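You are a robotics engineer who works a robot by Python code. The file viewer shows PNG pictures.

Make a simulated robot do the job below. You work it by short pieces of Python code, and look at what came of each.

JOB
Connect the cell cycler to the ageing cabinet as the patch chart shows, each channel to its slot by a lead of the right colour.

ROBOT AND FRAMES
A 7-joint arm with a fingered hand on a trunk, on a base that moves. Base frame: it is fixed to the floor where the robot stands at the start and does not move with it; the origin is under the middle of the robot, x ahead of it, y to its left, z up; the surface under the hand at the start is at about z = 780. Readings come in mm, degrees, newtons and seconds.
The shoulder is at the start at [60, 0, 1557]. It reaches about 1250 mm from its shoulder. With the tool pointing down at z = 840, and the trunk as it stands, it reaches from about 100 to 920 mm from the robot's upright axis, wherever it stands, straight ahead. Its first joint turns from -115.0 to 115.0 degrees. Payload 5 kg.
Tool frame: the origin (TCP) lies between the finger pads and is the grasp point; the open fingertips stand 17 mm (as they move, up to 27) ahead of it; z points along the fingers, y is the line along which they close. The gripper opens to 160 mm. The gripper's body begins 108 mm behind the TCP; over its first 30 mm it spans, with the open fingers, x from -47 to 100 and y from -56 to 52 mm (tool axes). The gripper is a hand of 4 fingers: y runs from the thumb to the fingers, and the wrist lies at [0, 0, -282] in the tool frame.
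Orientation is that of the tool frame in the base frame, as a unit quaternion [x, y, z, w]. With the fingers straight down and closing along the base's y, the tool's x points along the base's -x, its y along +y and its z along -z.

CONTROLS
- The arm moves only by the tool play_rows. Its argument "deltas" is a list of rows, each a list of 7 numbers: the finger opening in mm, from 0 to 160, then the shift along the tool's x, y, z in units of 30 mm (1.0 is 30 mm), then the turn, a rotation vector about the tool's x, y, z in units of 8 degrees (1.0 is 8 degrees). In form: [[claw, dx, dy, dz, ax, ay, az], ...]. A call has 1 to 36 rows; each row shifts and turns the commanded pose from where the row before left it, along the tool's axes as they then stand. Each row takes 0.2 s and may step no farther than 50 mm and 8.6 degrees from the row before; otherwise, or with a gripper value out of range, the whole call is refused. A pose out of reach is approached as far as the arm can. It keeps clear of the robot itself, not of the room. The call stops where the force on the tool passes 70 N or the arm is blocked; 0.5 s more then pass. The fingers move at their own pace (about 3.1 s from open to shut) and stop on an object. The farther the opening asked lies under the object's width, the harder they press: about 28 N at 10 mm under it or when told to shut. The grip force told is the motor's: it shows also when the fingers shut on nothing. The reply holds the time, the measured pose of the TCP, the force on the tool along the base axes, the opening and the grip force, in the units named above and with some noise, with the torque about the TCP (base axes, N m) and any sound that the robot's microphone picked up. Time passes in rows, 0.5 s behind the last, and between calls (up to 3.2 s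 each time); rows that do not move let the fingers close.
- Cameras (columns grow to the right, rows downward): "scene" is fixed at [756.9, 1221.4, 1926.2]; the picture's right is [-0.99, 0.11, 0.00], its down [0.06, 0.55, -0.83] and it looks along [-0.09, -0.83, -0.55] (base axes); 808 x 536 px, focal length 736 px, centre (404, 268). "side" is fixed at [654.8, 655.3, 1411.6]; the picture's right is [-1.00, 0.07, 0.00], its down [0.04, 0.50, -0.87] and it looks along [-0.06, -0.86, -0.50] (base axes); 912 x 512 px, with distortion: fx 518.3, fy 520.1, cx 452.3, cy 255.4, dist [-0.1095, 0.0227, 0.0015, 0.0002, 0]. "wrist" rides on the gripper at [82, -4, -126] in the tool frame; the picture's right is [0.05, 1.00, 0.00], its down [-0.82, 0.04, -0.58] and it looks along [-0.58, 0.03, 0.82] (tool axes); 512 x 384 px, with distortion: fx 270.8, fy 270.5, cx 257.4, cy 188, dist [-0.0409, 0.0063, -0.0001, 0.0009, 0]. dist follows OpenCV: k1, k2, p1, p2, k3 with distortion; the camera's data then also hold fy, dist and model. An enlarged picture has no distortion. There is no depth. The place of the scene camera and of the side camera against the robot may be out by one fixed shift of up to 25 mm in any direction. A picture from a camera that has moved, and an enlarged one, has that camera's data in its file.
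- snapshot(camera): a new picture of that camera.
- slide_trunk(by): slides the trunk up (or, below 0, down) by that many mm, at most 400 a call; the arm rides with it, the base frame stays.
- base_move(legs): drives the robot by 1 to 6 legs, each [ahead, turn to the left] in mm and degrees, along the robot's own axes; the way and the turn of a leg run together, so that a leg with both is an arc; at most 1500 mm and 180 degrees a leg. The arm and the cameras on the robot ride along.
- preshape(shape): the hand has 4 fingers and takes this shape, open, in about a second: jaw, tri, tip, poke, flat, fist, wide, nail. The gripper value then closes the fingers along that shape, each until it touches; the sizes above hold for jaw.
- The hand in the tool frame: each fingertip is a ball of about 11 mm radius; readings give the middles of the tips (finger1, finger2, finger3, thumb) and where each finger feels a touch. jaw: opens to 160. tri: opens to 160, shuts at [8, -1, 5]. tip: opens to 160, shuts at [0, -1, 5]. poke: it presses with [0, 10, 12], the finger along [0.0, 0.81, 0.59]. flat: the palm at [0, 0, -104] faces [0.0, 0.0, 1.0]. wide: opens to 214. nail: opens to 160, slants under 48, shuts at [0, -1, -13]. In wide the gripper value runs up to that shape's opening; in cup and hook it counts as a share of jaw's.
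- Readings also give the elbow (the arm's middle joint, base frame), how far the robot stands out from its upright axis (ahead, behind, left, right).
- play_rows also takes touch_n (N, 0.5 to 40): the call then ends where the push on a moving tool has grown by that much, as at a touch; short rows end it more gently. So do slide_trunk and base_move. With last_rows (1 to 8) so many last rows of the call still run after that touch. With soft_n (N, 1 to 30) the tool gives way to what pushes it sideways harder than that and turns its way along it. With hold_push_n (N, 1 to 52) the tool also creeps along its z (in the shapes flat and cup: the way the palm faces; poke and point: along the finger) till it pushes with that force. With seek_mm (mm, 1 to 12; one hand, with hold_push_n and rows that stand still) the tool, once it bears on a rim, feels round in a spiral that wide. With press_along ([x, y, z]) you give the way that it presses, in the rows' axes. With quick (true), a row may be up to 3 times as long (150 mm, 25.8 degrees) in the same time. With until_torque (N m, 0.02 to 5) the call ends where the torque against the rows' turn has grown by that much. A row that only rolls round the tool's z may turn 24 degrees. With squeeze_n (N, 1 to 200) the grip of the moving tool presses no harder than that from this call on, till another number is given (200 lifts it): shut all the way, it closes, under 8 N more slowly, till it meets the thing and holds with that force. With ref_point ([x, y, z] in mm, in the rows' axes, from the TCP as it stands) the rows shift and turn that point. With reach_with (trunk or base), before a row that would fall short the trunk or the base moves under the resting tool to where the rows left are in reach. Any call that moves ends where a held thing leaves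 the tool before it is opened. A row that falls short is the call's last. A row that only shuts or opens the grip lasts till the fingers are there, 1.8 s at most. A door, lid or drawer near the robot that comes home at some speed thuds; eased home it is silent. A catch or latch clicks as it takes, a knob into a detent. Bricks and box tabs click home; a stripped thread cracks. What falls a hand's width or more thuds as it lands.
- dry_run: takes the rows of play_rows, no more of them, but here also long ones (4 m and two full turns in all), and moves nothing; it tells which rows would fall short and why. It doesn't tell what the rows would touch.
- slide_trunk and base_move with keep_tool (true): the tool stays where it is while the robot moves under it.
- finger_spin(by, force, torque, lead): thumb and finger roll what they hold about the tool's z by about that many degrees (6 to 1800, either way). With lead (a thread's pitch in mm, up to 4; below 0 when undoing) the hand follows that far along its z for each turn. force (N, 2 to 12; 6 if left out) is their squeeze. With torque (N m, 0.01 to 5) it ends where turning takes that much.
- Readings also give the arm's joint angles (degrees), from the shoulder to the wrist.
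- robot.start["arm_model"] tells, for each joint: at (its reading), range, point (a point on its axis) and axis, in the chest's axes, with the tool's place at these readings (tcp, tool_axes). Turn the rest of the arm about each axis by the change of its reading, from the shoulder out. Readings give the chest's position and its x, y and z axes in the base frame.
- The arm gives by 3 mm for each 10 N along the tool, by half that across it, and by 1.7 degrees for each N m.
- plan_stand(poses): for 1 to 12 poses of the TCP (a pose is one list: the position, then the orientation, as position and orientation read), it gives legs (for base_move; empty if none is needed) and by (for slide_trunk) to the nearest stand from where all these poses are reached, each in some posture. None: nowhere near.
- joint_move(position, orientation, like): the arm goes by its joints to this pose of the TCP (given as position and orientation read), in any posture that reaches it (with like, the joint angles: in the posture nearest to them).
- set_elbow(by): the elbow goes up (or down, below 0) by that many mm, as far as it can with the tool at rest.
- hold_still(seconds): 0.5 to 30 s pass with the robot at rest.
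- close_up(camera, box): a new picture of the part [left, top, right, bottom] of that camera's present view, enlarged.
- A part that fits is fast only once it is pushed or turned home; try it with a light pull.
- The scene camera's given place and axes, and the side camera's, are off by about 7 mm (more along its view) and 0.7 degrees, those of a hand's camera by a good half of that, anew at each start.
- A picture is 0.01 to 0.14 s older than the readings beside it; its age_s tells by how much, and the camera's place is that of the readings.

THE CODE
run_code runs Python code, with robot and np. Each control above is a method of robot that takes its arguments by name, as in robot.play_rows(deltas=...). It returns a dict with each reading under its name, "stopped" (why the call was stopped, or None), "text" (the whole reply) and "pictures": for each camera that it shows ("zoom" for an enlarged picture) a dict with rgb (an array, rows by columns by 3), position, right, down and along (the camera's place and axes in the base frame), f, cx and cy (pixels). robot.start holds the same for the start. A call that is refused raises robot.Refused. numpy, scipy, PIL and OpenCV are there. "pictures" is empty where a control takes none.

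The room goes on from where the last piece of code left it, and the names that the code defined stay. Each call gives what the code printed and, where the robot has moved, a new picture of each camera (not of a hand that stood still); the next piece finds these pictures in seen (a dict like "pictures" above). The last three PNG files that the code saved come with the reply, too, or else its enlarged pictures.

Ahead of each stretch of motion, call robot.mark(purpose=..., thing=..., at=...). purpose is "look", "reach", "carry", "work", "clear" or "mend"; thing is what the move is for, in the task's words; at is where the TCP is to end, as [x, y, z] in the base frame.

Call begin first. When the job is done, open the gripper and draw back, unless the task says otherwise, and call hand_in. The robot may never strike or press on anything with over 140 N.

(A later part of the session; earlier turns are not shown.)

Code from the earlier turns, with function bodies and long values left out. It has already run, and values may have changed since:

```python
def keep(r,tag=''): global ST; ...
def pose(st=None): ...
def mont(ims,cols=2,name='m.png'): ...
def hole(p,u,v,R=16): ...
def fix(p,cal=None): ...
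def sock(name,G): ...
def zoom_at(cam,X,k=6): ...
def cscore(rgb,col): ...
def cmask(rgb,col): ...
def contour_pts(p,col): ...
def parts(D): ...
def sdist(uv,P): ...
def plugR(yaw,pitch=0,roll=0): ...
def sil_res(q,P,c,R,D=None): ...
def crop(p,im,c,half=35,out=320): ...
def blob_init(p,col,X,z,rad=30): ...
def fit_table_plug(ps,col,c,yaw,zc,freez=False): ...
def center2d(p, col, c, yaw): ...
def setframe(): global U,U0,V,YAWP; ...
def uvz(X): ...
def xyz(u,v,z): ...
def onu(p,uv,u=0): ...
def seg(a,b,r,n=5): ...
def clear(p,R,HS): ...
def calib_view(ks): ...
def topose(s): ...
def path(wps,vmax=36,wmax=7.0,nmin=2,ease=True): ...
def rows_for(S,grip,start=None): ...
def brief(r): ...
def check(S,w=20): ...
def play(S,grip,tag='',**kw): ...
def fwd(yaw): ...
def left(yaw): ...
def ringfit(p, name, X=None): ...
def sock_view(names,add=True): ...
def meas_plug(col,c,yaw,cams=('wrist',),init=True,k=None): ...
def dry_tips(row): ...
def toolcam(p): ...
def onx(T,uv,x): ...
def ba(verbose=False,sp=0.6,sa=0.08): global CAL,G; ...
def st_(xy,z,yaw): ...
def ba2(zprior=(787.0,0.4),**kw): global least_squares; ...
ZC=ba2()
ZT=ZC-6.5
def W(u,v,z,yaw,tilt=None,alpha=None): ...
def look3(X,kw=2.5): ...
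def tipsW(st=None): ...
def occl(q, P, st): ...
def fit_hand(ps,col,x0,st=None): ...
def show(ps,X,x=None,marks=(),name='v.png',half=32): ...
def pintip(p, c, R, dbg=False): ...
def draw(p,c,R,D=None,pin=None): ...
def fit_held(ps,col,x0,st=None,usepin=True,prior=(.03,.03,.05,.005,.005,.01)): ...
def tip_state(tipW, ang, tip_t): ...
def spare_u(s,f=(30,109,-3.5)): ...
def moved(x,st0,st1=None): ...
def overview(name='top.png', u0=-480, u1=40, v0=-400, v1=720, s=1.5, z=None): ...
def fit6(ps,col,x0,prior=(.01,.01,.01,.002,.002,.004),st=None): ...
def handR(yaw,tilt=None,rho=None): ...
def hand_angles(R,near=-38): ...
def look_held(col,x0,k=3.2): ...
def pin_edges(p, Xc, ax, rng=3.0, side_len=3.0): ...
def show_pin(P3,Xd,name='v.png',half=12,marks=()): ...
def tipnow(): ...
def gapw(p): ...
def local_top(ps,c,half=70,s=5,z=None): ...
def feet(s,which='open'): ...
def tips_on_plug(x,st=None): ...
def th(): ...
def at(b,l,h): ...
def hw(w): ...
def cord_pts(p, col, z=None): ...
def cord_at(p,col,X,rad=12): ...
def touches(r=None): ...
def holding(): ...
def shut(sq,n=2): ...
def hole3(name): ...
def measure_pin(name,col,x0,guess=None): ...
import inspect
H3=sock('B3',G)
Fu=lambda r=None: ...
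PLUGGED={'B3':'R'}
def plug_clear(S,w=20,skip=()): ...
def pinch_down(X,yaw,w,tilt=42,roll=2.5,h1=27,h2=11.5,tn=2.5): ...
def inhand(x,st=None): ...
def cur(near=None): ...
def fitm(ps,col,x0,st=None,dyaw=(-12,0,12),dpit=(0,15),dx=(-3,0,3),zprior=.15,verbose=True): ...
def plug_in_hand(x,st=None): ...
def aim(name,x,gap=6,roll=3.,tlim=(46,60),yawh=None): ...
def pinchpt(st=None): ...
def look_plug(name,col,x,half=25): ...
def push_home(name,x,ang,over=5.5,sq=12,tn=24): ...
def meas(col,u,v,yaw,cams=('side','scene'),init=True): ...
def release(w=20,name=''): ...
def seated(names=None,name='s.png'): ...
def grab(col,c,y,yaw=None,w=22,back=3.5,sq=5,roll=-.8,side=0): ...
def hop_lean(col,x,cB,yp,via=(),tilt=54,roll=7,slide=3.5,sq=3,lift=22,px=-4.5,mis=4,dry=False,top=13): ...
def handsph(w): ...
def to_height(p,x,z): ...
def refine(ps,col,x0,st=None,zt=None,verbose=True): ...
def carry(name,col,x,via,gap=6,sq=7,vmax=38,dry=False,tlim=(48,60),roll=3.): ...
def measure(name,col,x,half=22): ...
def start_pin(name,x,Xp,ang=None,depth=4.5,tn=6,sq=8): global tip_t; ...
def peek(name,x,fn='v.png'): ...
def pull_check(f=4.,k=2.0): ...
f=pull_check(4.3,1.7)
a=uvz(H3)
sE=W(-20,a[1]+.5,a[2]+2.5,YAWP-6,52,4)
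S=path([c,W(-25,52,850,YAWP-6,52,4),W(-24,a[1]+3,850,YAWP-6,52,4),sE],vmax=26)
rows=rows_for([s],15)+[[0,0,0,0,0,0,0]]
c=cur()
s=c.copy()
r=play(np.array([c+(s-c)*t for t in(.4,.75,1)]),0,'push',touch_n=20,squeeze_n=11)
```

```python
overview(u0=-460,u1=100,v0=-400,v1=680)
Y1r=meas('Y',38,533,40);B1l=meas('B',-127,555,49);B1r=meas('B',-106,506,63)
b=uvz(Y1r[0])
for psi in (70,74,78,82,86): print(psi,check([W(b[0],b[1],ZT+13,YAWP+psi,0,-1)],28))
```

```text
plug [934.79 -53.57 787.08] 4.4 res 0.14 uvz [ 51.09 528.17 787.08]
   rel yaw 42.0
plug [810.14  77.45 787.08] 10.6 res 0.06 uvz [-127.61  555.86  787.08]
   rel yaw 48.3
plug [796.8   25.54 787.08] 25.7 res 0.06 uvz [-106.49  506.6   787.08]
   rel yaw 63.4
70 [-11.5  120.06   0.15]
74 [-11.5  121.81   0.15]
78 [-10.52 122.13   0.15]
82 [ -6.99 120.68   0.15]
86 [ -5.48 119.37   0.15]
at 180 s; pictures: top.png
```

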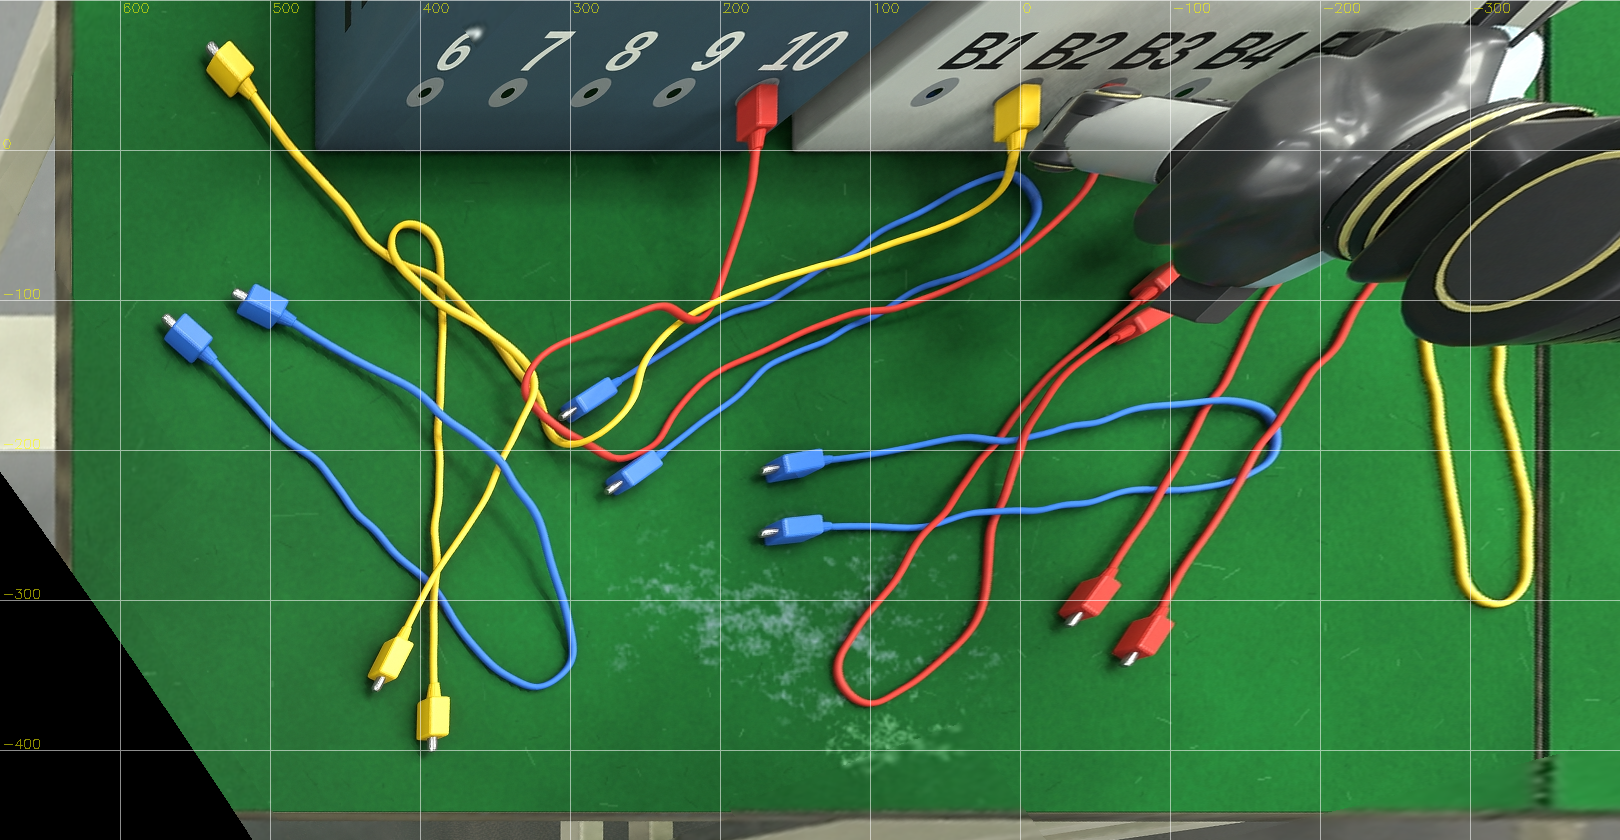

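```python
def release(w=17,name=''):
    f=Fu()[0];back=np.clip(f/1.75,-8,5);tp,tR=pose();d=tR.T@(U*back)/30
    robot.mark(purpose='clear',thing='plug in socket '+name,at=(tp-U*20+[0,0,25]).tolist())
    r=keep(robot.play_rows(deltas=[[0,*(d*.9),0,0,0],[w,0,0,0,0,0,0]]),'open');brief(r)
def leave(c): 
    s=c.copy();s[:3]+=-U*14+np.array([0,0,26]);return s
b=uvz(Y1r[0])
def planY(c): return path([c,leave(c),W(-100,130,880,YAWP+3,46,5),W(-140,400,880,YAWP+26,30,3),W(-120,565,860,YAWP+58,12,1),W(-30,575,838,YAWP+82,-2,-1),W(b[0]-1,b[1]+6,ZT+38,YAWP+83,-4,-1)],vmax=46,wmax=7.8)
S=planY(cur());print(len(S),check(S,32),plug_clear(S,21)[:4],check([W(b[0],b[1],ZT+13,YAWP+83,-4,-1)],32))
t=robot.dry_run(deltas=rows_for(S,26))['text'];print(t);assert 'every row' in t and check(S,32)[0]>2
release(17,'B3')
S=planY(cur());robot.mark(purpose='reach',thing='yellow lead, other plug',at=topose(S[-1])[0].tolist())
g=np.r_[17,17,np.linspace(20,32,len(S)-2)]
r=play(S,g,'reach')
cA,yA,ims=meas_plug('Y',Y1r[0],Y1r[1],('wrist',),init=False);mont(ims,1,'m.png');print(yA-YAWP);seated()
```

```text
23 [ 7.14 78.06 25.19] [ 7. 24. 46. 64.] [  1.14 129.59   0.19]
every row is in reach
fingertips at the last pose, as now bent (base frame): [[1031.0, -98.0, 815.0], [950.0, -60.0, 817.0], [991.0, -143.0, 820.0], [928.0, -39.0, 819.0]]
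t 181.1 stopped: None | pinch [ 558.91 -424.38  826.2   -43.79   51.91    3.7 ] uvz [-20.28   5.01 826.2 ] | F [-0.1, -0.3, -0.5] T [0.0, -0.01, 0.02] | w 16.7 0.2 | q [31.1, 73.8, -5.7, 119.2, 8.4, -63.7, 94.5]
    fingertips: [[29.5, 95.0, 4.7], [0.0, 15.8, 5.4], [-30.2, 99.6, 2.8], [-0.2, -19.4, 3.2]]
    touch: [-, [-0.8, 5.9, 3.6], -, [-0.2, -7.6, 4.5]]
    joints allow a turn about the tool's z of: [160.0, -160.0]
t 186.0 stopped: None | pinch [936.39 -46.3  815.81  45.4   -3.97  -0.91] uvz [ 47.93 534.9  815.81] | F [-0.2, 0.1, -0.2] T [-0.01, 0.05, 0.0] | w 29.9 0.2 | q [0.8, 86.8, -4.3, 40.7, 2.4, 56.0, 42.0]
    fingertips: [[29.7, 122.7, -13.2], [0.4, 25.5, 6.8], [-30.5, 123.8, -13.0], [0.4, -28.9, 4.1]]
    joints allow a turn about the tool's z of: [140.0, -230.0]
plug [932.69 -54.68 787.08] 4.2 res 0.06 uvz [ 50.12 526.01 787.08]
41.85268794440966
fit6 [-13.02   4.78 823.13] above flat 36.1 yaw,pitch,roll [ 0.12 -0.61 -0.02] [276, 255] 0.081
    B3 centre - hole [-13.1   0.4   0.7]
fit6 [-12.97 220.15 822.78] above flat 35.7 yaw,pitch,roll [0.34 1.   2.09] [319, 278] 0.094
    10 centre - hole [-12.9   0.3   0.3]
fit6 [-12.73  56.45 822.13] above flat 35.0 yaw,pitch,roll [1.22 2.21 2.25] [293, 256] 0.049
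    B2 centre - hole [-12.8  -0.   -0.3]
at 186 s; pictures: scene, wrist, side, m.png, s.png
```

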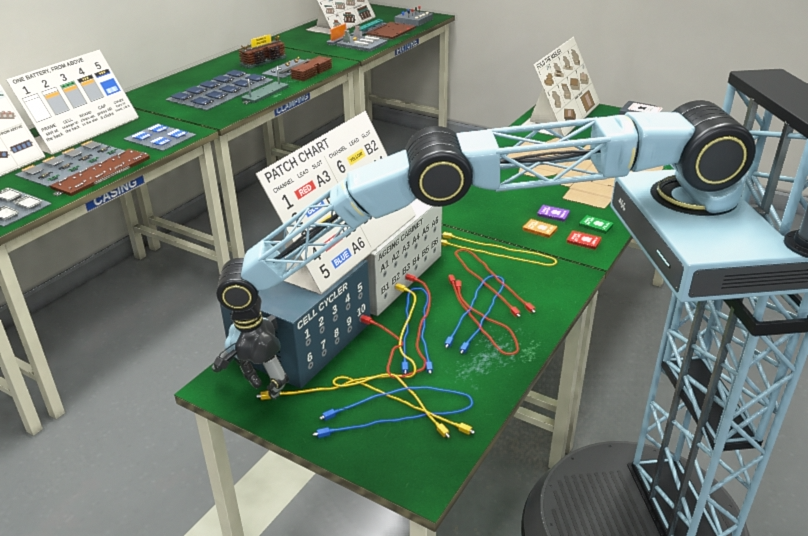

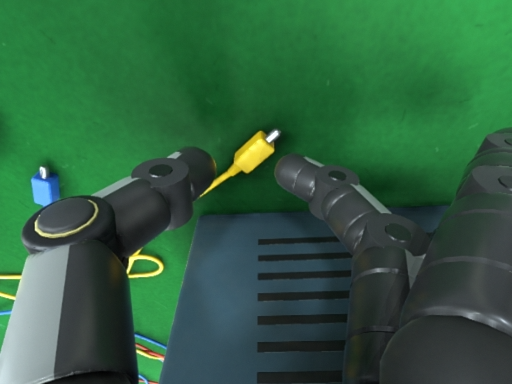

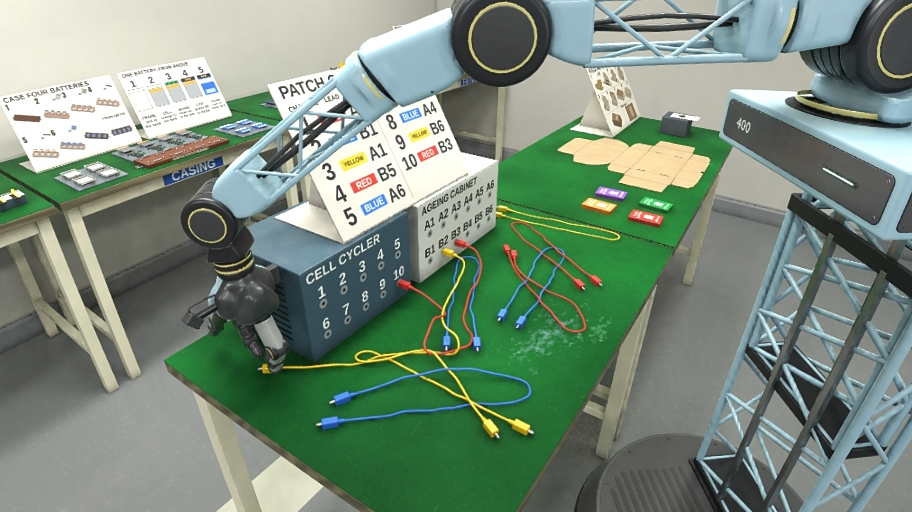

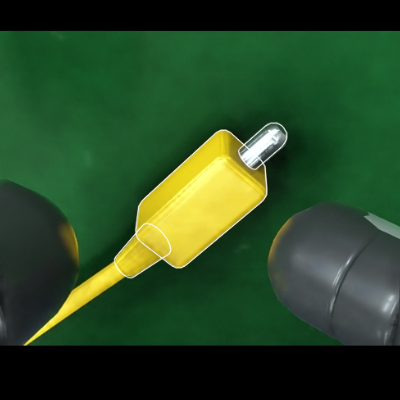

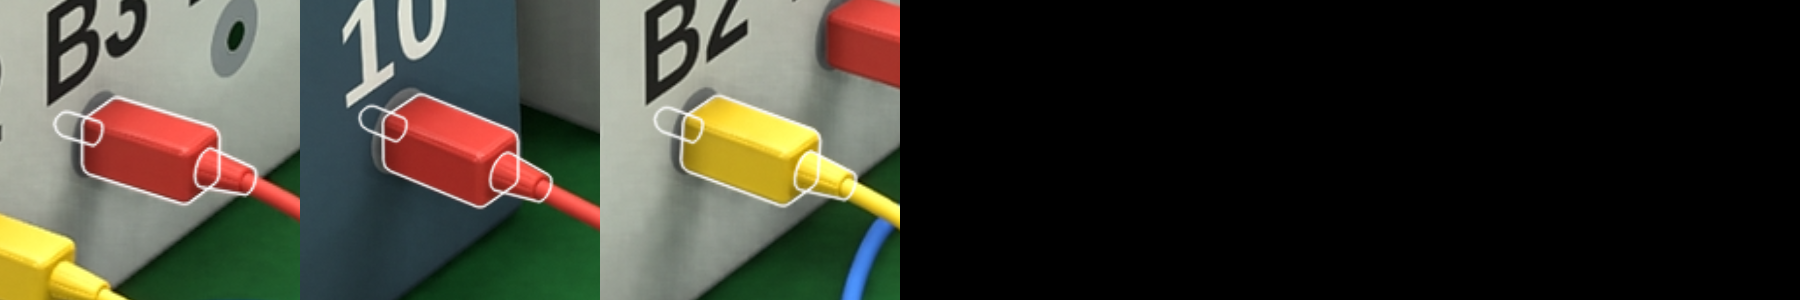

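```python
def grab(col,c,y,yaw=None,w=22,back=3.,sq=5,roll=-.8,side=0,tilt=0):
    yaw=y if yaw is None else yaw
    X=c-fwd(y)*back+left(yaw)*side;robot.mark(purpose='reach',thing={'R':'red','Y':'yellow','B':'blue'}[col]+' lead plug',at=[X[0],X[1],ZT+18])
    r=pinch_down(X,yaw,w,tilt,roll,h1=27,h2=9,tn=2.5)
    if cur()[2]-ZT>16.: print('stopped high');return None
    r=keep(robot.play_rows(deltas=[[0,0,0,0,0,0,0]]*2,squeeze_n=sq,hold_push_n=3),'close');brief(r);th();print('holding',holding())
    x=np.r_[c,(y+yaw)/2,0,0];ps=[zoom_at('wrist',c,3.2)];x=fitm(ps,col,x,ST,dyaw=(-8,6),dpit=(0,),dx=(-2,2),zprior=.4,verbose=False);x=refine(ps,col,x,zt=ZC)
    tips_on_plug(x);show(ps,x[:3],x);print('mismatch',round(x[3]-cur(yaw)[3],1));return x
xA=grab('Y',cA,yA,YAWP+84,31,back=.5,tilt=-4,side=.7)
```

```text
t 188.2 stopped: stopped in row 8: the force on the tool changed by as much as was asked; the commanded pose now lies on the row's line, as far along as the tool got | pinch [931.41 -53.7  795.11  46.28  -3.79  -0.75] uvz [ 48.51 526.   795.11] | F [-0.3, -0.3, 0.4] T [-0.04, -0.01, -0.02] | w 29.7 0.0 | q [1.4, 88.6, -4.2, 39.7, 2.2, 55.0, 40.7]
    fingertips: [[29.7, 122.7, -13.2], [0.4, 25.5, 6.8], [-30.5, 123.8, -13.0], [0.2, -28.2, 4.4]]
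    joints allow a turn about the tool's z of: [140.0, -230.0]
   tip heights [29.32 12.57 33.09 15.68]
t 190.2 stopped: None | pinch [931.51 -55.1  793.51  46.28  -3.79  -0.75] uvz [ 49.44 524.95 793.51] | F [-1.2, 0.2, 2.9] T [0.04, 0.05, -0.04] | w 13.5 4.7 | q [1.4, 88.8, -4.2, 39.3, 2.2, 55.2, 40.7]
    mean force: [-0.68, 0.21, 3.08]
    fingertips: [[30.1, 110.9, -3.1], [0.6, 15.2, 5.8], [-30.1, 107.7, -1.6], [-0.1, -19.8, 4.5]]
    touch: [-, [3.2, 8.3, 7.7], -, [-1.0, -12.0, 9.2]]
    joints allow a turn about the tool's z of: [140.0, -230.0]
   tip heights [17.77 12.09 20.3  13.89]
holding True
refined [ 50.27 529.64 787.08] above flat 0.0 yaw,pitch,roll [62.7  3.8 -0.4] pin score 1.0
finger, thumb in plug frame [  1.82 -15.41   5.38] [-11.23  16.97   8.27] mid [-4.7   0.78  6.83]
mismatch -21.2
at 190 s; pictures: scene, wrist, side, v.png
```

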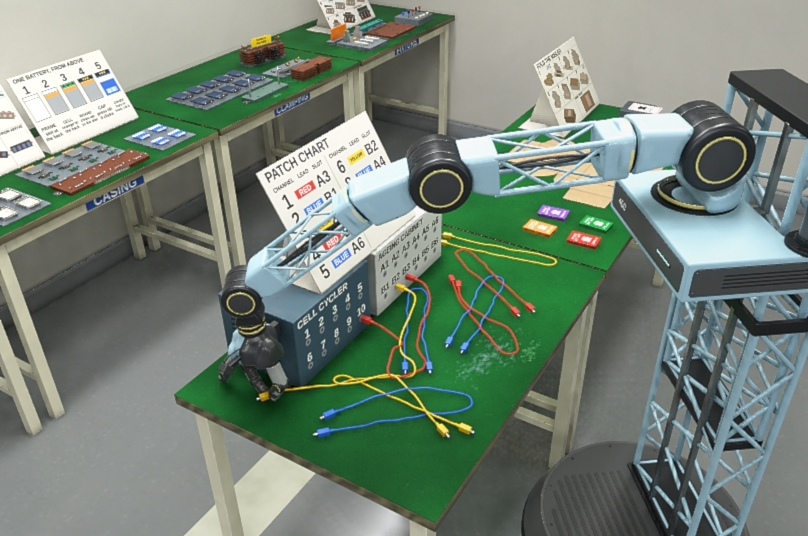

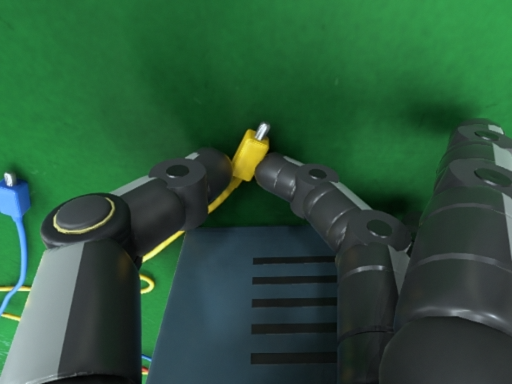

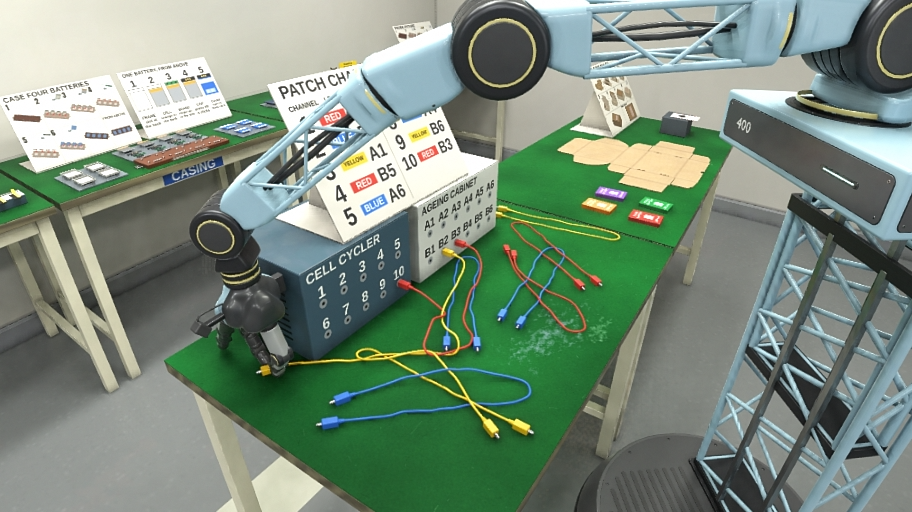

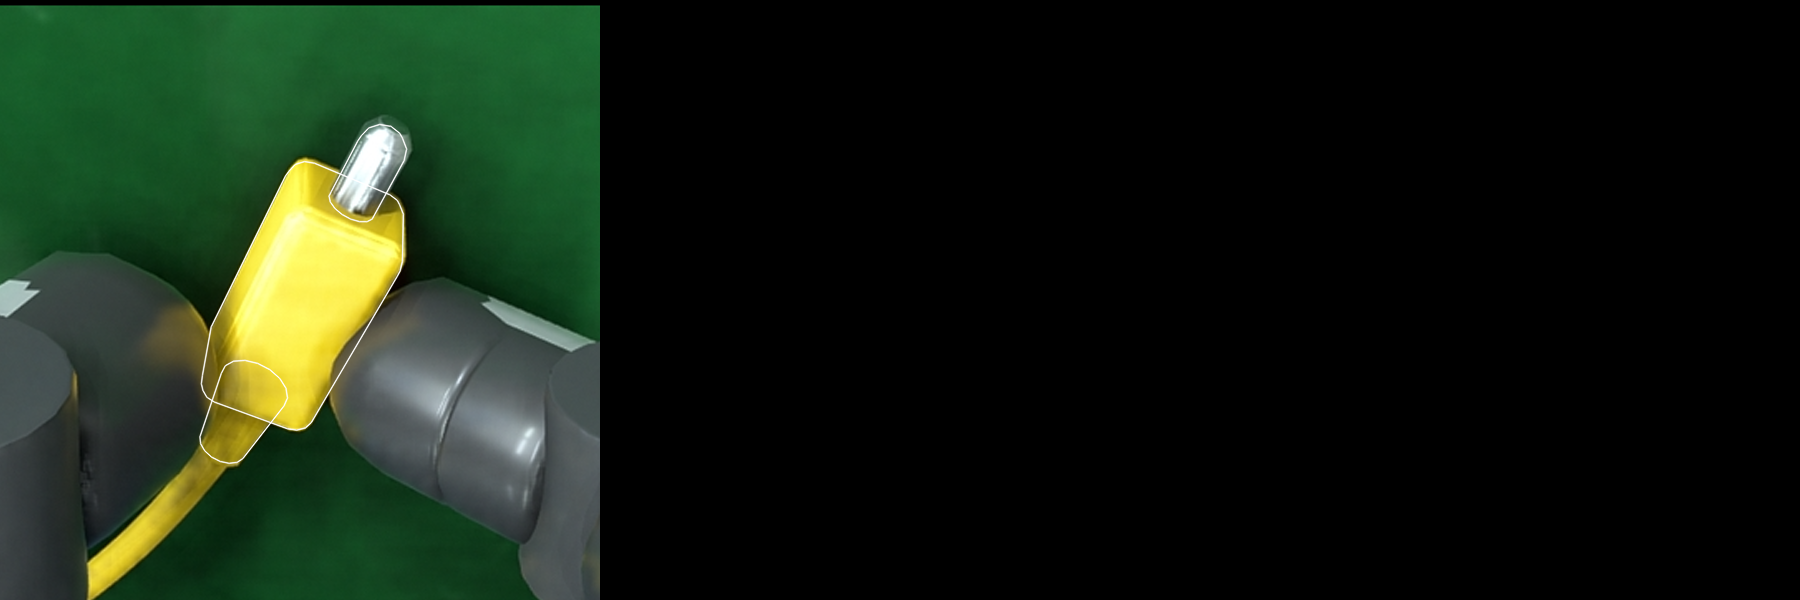

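```python
src=inspect.getsource(hop_lean).replace("x1=fitm(ps,col,x1,ST,dyaw=(-10,0,10),dpit=(0,12),dx=(-3,2),zprior=.3);","x1=fitm(ps,col,x1,ST,dyaw=(-10,0,10),dpit=(0,12),dx=(-3,2),zprior=.3,verbose=False);x1=refine(ps,col,x1,zt=ZC+top+.2);")
exec(src)
HOPSRC=src
via=[W(15,545,ZT+28,YAWP+82,-2,0),W(-70,560,ZT+34,YAWP+77,0,0)]
x=hop_lean('Y',xA,B1l[0],YAWP+50,via)
```

```text
rows 8 8 clear [  0.69 123.68  11.08] [ 25.78 169.21   5.5 ] plugged 223.0
t 191.9 stopped: stopped in row 7: the held thing left the tool; the commanded pose is now the measured one | pinch [864.99  38.75 812.7   40.24  -0.37   0.35] uvz [-60.54 558.69 812.7 ] | F [-0.1, -0.1, 1.7] T [-0.04, -0.02, -0.01] | w 2.0 0.0 | q [-5.2, 76.0, -4.0, 67.2, 5.6, 37.2, 49.5]
    fingertips: [[30.2, 123.7, -13.5], [0.3, 8.5, 6.4], [-29.7, 124.0, -14.8], [0.4, -15.0, 4.7]]
    joints allow a turn about the tool's z of: [150.0, -260.0]
NOT HOLDING / STOPPED
at 192 s; pictures: scene, wrist, side
```

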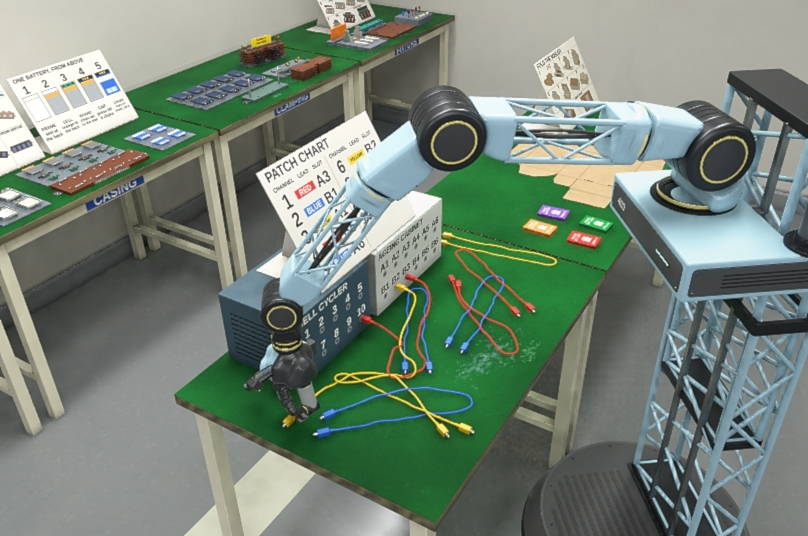

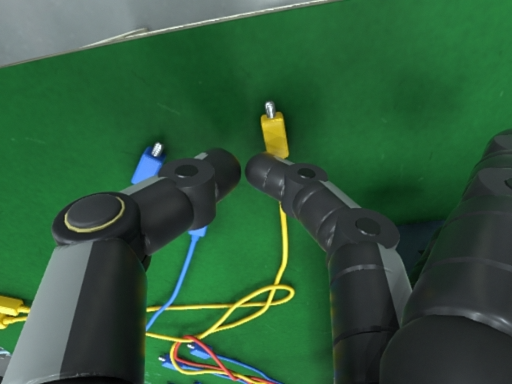

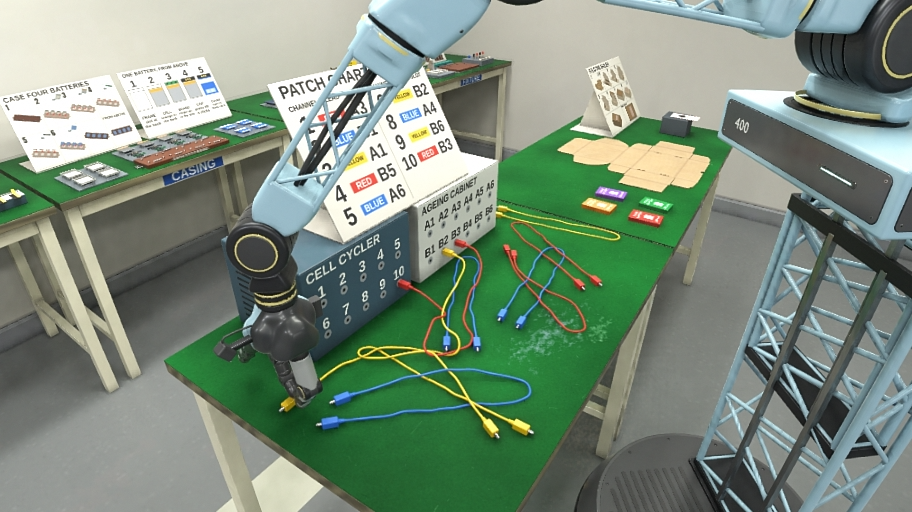

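```python
p=zoom_at('wrist',xyz(-40,575,ZC),3);c0=blob_init(p,'Y',xyz(-40,575,ZC),ZC);print(uvz(c0))
cA,yA,ims=meas_plug('Y',c0,YAWP+85,('wrist','side','scene'),init=False);mont(ims,3,'m.png');print(yA-YAWP)
print(check([np.r_[cA[:2],ZT+13,yA,0,-1]],24))
```

```text
[-43.51 563.88 787.08]
plug [883.12  32.74 787.08] 54.4 res 0.4 uvz [-42.51 564.99 787.08]
92.02574802714562
[ 35.99 156.11   0.12]
at 192 s; pictures: m.png
```

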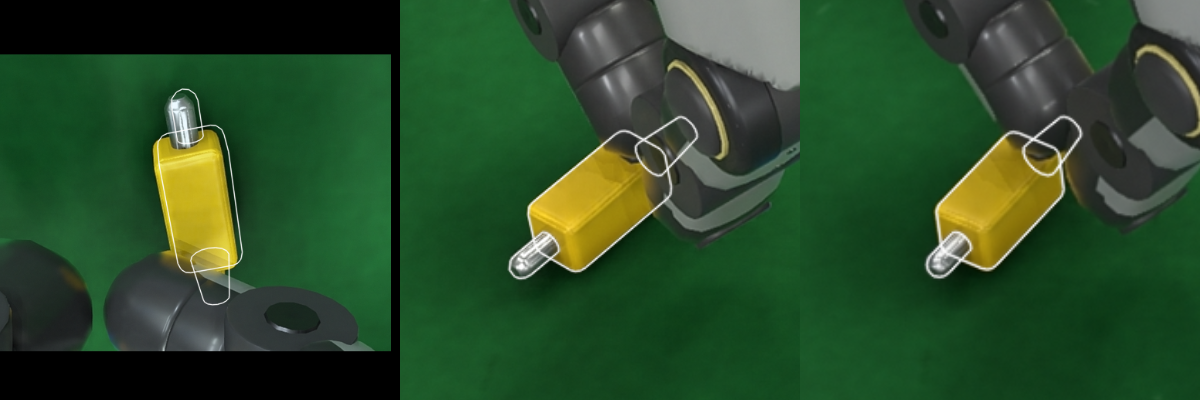

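```python
cA,yA,ims=meas_plug('Y',c0,YAWP+90,('wrist',),init=False);print(yA-YAWP)
c=cur(yA);s=np.r_[(cA-fwd(yA)*3)[:2],ZT+31,yA-2,0,-.8]
robot.mark(purpose='mend',thing='yellow lead plug that slipped',at=topose(s)[0].tolist())
r=play(np.array([c+(s-c)*t for t in(.4,.8,1)]),23,'over')
xA=grab('Y',cA,yA,yA-2,23,back=2)
```

```text
plug [881.81  32.76 787.08] 54.8 res 0.03 uvz [-43.56 564.21 787.08]
92.39123798712238
t 193.0 stopped: None | pinch [880.32  30.54 810.    52.72  -0.16  -0.97] uvz [-43.39 561.54 810.  ] | F [0.1, 0.9, 0.2] T [0.01, 0.0, -0.03] | w 22.4 0.0 | q [-2.4, 77.8, -0.8, 62.7, 1.9, 40.3, 37.9]
    fingertips: [[30.5, 125.2, -15.2], [0.9, 22.1, 5.6], [-30.1, 124.7, -15.3], [-0.3, -24.3, 4.3]]
    joints allow a turn about the tool's z of: [160.0, -240.0]
t 194.9 stopped: stopped in row 6: the force on the tool changed by as much as was asked; the commanded pose now lies on the row's line, as far along as the tool got | pinch [880.63  31.85 792.9   52.72  -0.05  -0.92] uvz [-43.94 562.77 792.9 ] | F [0.0, 0.4, 1.4] T [-0.01, 0.0, -0.04] | w 23.7 0.1 | q [-2.5, 79.7, -0.9, 61.0, 2.0, 40.0, 38.0]
    fingertips: [[30.5, 125.2, -15.2], [0.9, 22.1, 5.6], [-30.1, 124.7, -15.3], [-0.3, -24.3, 4.3]]
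    touch: [-, [1.2, 19.7, 18.4], -, -]
    joints allow a turn about the tool's z of: [160.0, -240.0]
   tip heights [30.67 11.56 30.84 13.61]
t 196.6 stopped: None | pinch [880.42  32.25 792.6   52.72  -0.11  -1.08] uvz [-44.35 562.96 792.6 ] | F [-0.8, -0.1, 2.2] T [0.02, 0.07, 0.02] | w 11.5 5.3 | q [-2.5, 79.8, -0.8, 60.9, 2.0, 40.2, 38.0]
    mean force: [-1.06, -0.21, 2.94]
    fingertips: [[30.3, 109.7, -3.1], [-0.2, 16.1, 6.5], [-30.5, 106.3, -1.1], [0.4, -16.8, 4.7]]
    touch: [-, [-0.2, 6.6, 5.5], -, [1.5, -11.9, 11.1]]
    joints allow a turn about the tool's z of: [160.0, -240.0]
   tip heights [18.2  10.42 16.38 12.83]
holding True
refined [-45.79 563.85 787.08] above flat 0.0 yaw,pitch,roll [93.2 -1.4 -0.3] pin score 1.0
finger, thumb in plug frame [ -2.08 -17.45   3.79] [ 0.11 15.33  6.41] mid [-0.98 -1.06  5.1 ]
mismatch 2.9
at 197 s; pictures: scene, wrist, side, v.png
```

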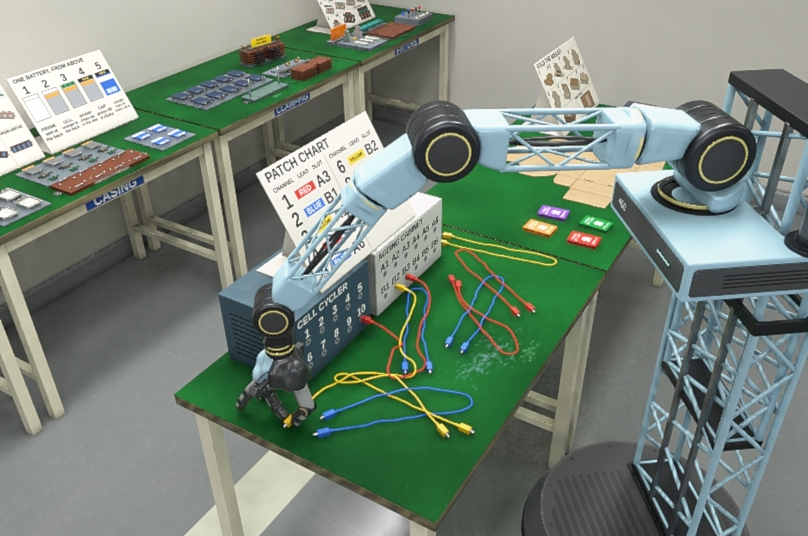

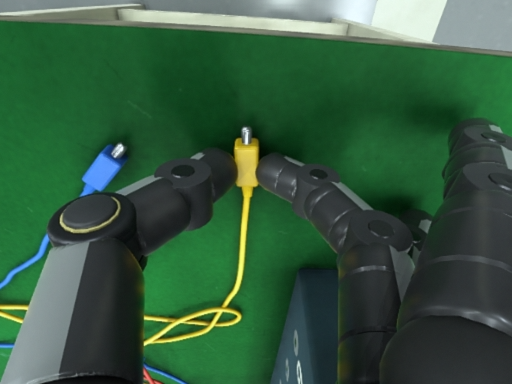

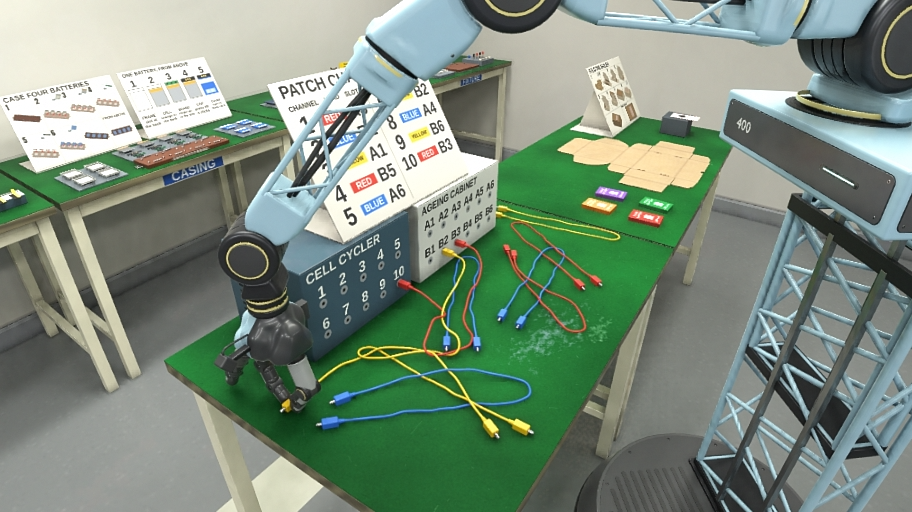

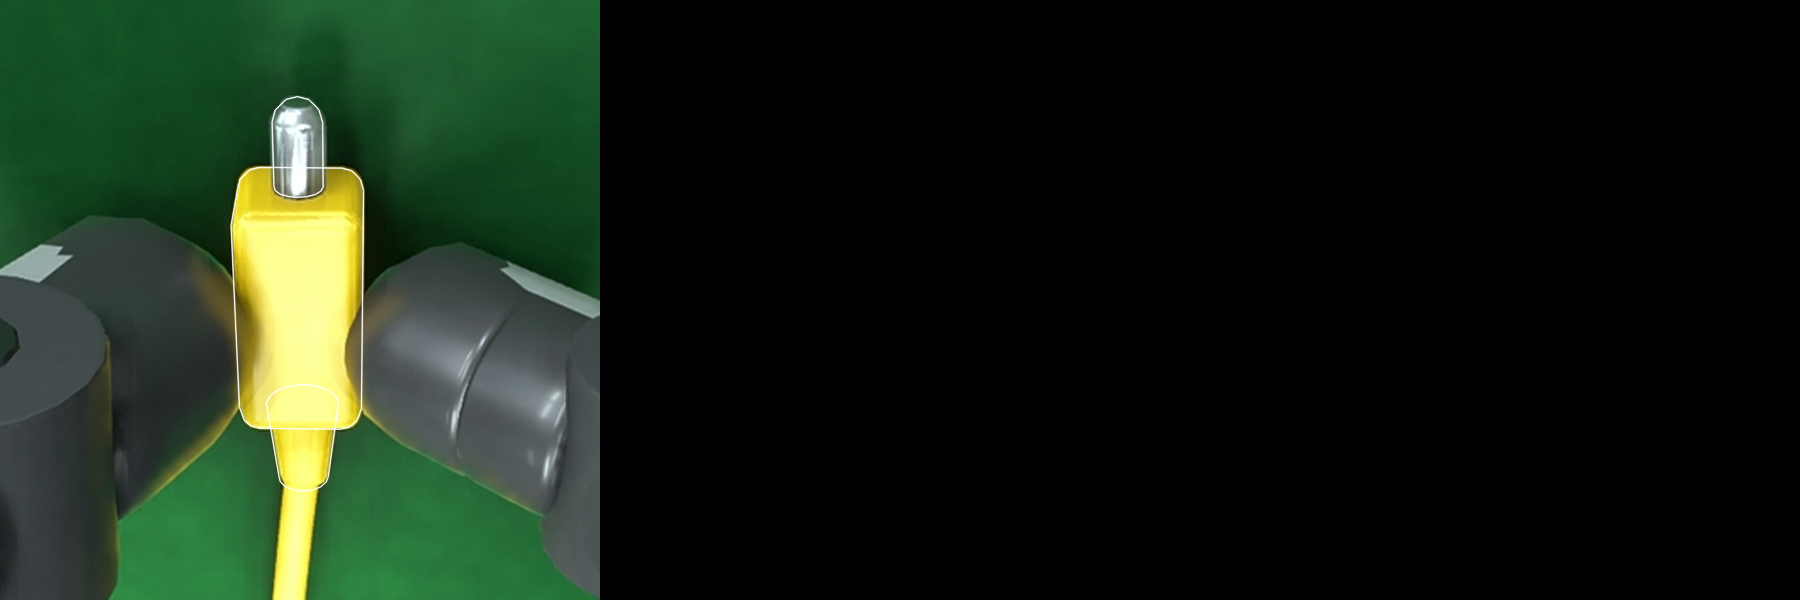

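```python
HOPSRC=HOPSRC.replace("np.clip(px-x0,-2.5,2.5)","np.clip(px-x0,-4,3)");exec(HOPSRC)
B1l=meas('B',-127.6,555.8,48,('wrist',),init=False)
x=hop_lean('Y',xA,B1l[0],YAWP+65,mis=3,px=-5)
```

```text
plug [807.95  77.85 787.08] 10.6 res 0.04 uvz [-129.58  554.84  787.08]
   rel yaw 48.2
rows 7 7 clear [ 10.22 153.18   9.68] [ 30.54 172.9    4.44] plugged 221.0
t 198.4 stopped: None | pinch [810.63  75.26 805.4   24.96   0.12   0.5 ] uvz [-125.89  554.43  805.4 ] | F [0.6, 0.2, 0.9] T [0.01, 0.0, 0.0] | w 11.1 5.0 | q [-10.3, 72.6, -6.8, 78.2, 12.3, 29.6, 62.6]
    fingertips: [[29.7, 100.6, 2.2], [-0.2, 16.1, 6.5], [-29.5, 109.0, -2.0], [0.4, -16.8, 4.7]]
    touch: [-, [0.2, 6.7, 5.3], -, [1.0, -6.0, 5.0]]
    joints allow a turn about the tool's z of: [140.0, -280.0]
t 200.2 stopped: None | pinch [807.17  73.9  801.65  24.58  53.78   7.12] uvz [-127.79  551.24  801.65] | F [0.2, -0.4, 0.2] T [0.04, -0.01, 0.01] | w 10.2 3.1 | q [22.9, 82.0, 24.0, 104.3, -18.1, -47.5, 50.7]
    fingertips: [[30.1, 109.7, -3.7], [0.1, 13.5, 5.7], [-29.4, 109.8, -2.4], [0.2, -15.0, 3.0]]
    touch: [-, [0.0, 7.0, 3.5], -, [-2.5, -6.3, 6.3]]
    joints allow a turn about the tool's z of: [90.0, -230.0]
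   tip heights [63.98 22.53 15.6  20.66]
holding True
refined [-127.97  555.18  800.28] above flat 13.2 yaw,pitch,roll [70.1  0.2 -4.2] pin score 0.99
finger, thumb in plug frame [ -5.03 -15.04   1.74] [-3.21 13.53  1.98] mid [-4.12 -0.75  1.86]
mismatch 7.9
at 200 s; pictures: scene, wrist, side, v.png
```

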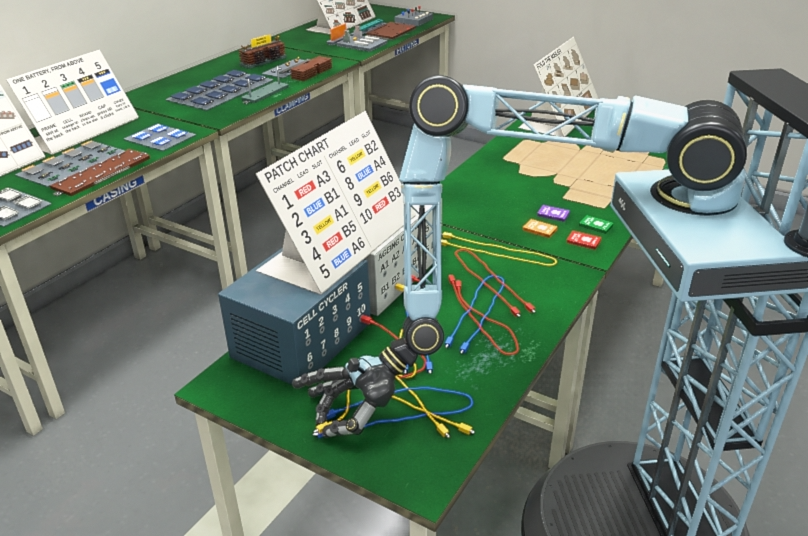

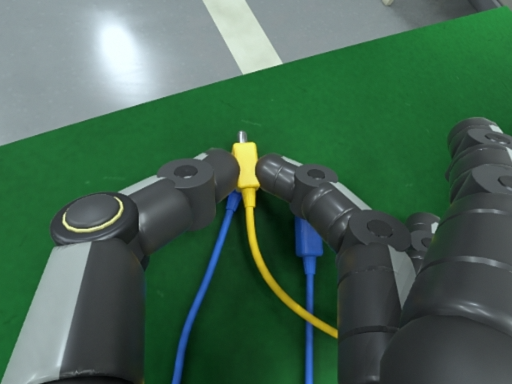

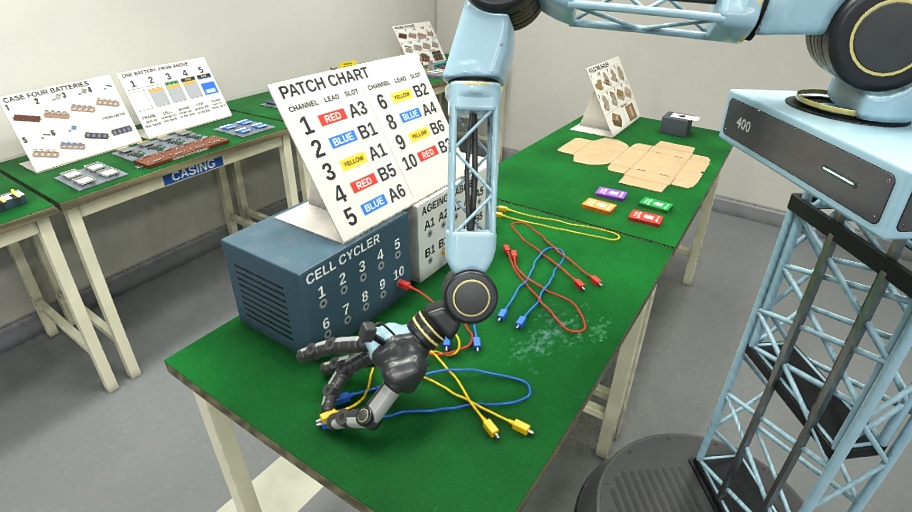

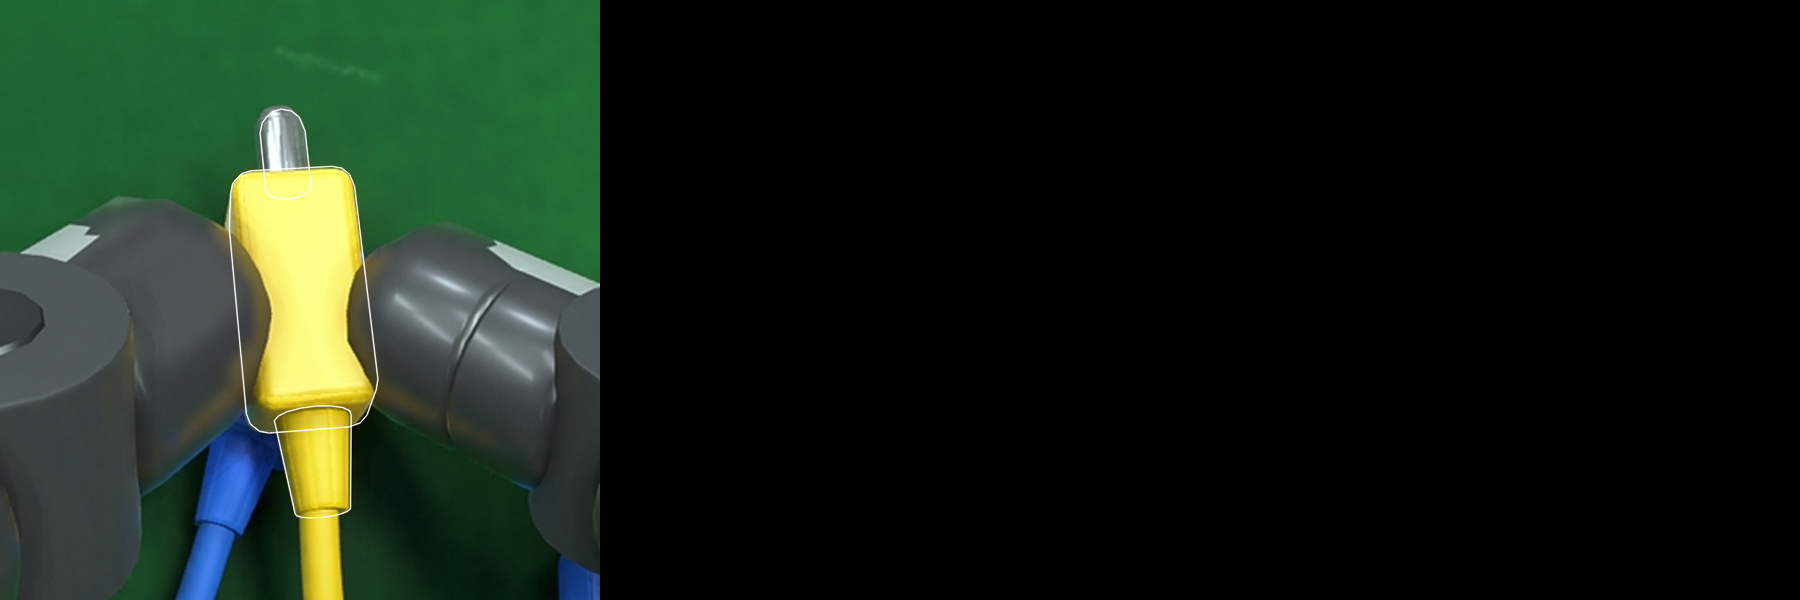

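```python
c=cur(x[3]);s=c.copy();s[:3]+=-fwd(x[3])*3+[0,0,-1.2];s[3]+=2;s[4]+=3
r=play(np.array([c+(s-c)*t for t in(.5,1)]),0,'slide',squeeze_n=1.5);th()
ps=[zoom_at('wrist',x[:3],3.2)];x=fitm(ps,'Y',x,ST,dyaw=(-5,5),dpit=(0,),dx=(-3,1),zprior=.3,verbose=False);x=refine(ps,'Y',x,zt=ZC+13.2);tips_on_plug(x);print('mismatch',x[3]-cur(x[3])[3])
x,Xp=carry('6','Y',x,[W(-128,500,845,YAWP+38,54,7),W(-100,445,850,YAWP+8,54,5)],gap=6.5)
```

```text
t 201.1 stopped: None | pinch [803.27  74.83 801.8   26.56  57.1    7.32] uvz [-131.45  549.59  801.8 ] | F [1.0, 1.2, 2.6] T [0.04, 0.02, 0.0] | w 9.5 1.1 | q [25.2, 83.8, 24.2, 103.9, -24.7, -49.6, 51.6]
    fingertips: [[29.6, 114.8, -7.3], [-0.2, 15.1, 5.7], [-29.1, 111.4, -4.2], [-0.1, -16.1, 3.9]]
    touch: [-, [0.4, 6.4, 4.1], -, [-5.9, -9.9, 7.2]]
    joints allow a turn about the tool's z of: [90.0, -240.0]
   tip heights [67.22 22.7  16.24 19.78]
refined [-129.7   552.75  800.28] above flat 13.2 yaw,pitch,roll [75.2  4.6 -2.1] pin score 0.98
finger, thumb in plug frame [ -5.8  -14.05   2.97] [-1.55 16.84  0.82] mid [-3.68  1.4   1.9 ]
mismatch 10.997848172900206
aim: tilt 51.5 hand yaw -8.0 plug yaw 2.3 pitch -0.1 pinch [-32.5 427.8 824.4]
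13 [16.1  97.13 19.78] plugged 81.0
t 204.2 stopped: None | pinch [807.83 -83.53 821.67 -45.58  51.51   3.02] uvz [-31.18 426.94 821.67] | F [0.6, 0.2, -0.6] T [0.02, 0.05, -0.04] | w 7.4 6.8 | q [23.1, 85.8, 38.0, 96.6, 44.0, -75.7, 53.0]
    fingertips: [[29.5, 94.8, 3.6], [0.6, 12.9, 5.1], [-30.4, 95.2, 4.8], [0.7, -14.2, 2.7]]
    touch: [-, [-0.4, 7.5, 3.5], -, [-0.2, -5.7, 5.2]]
    joints allow a turn about the tool's z of: [100.0, -360.0]
holding True F uvz [ 0.35  0.52 -0.6 ]
pin centre - hole [-6.58 -1.55 -1.81] yaw,pitch [-1.  -0.3] dt -0.2 each [-0.2 -1.6] [46. 48.] [75, 108] view off [-1.5 -0.3 -0.8]
finger, thumb in plug frame [ -5.81 -12.76   2.34] [-4.3  14.41  1.95] mid [-5.05  0.83  2.14]
at 204 s; pictures: scene, wrist, side, v.png
```

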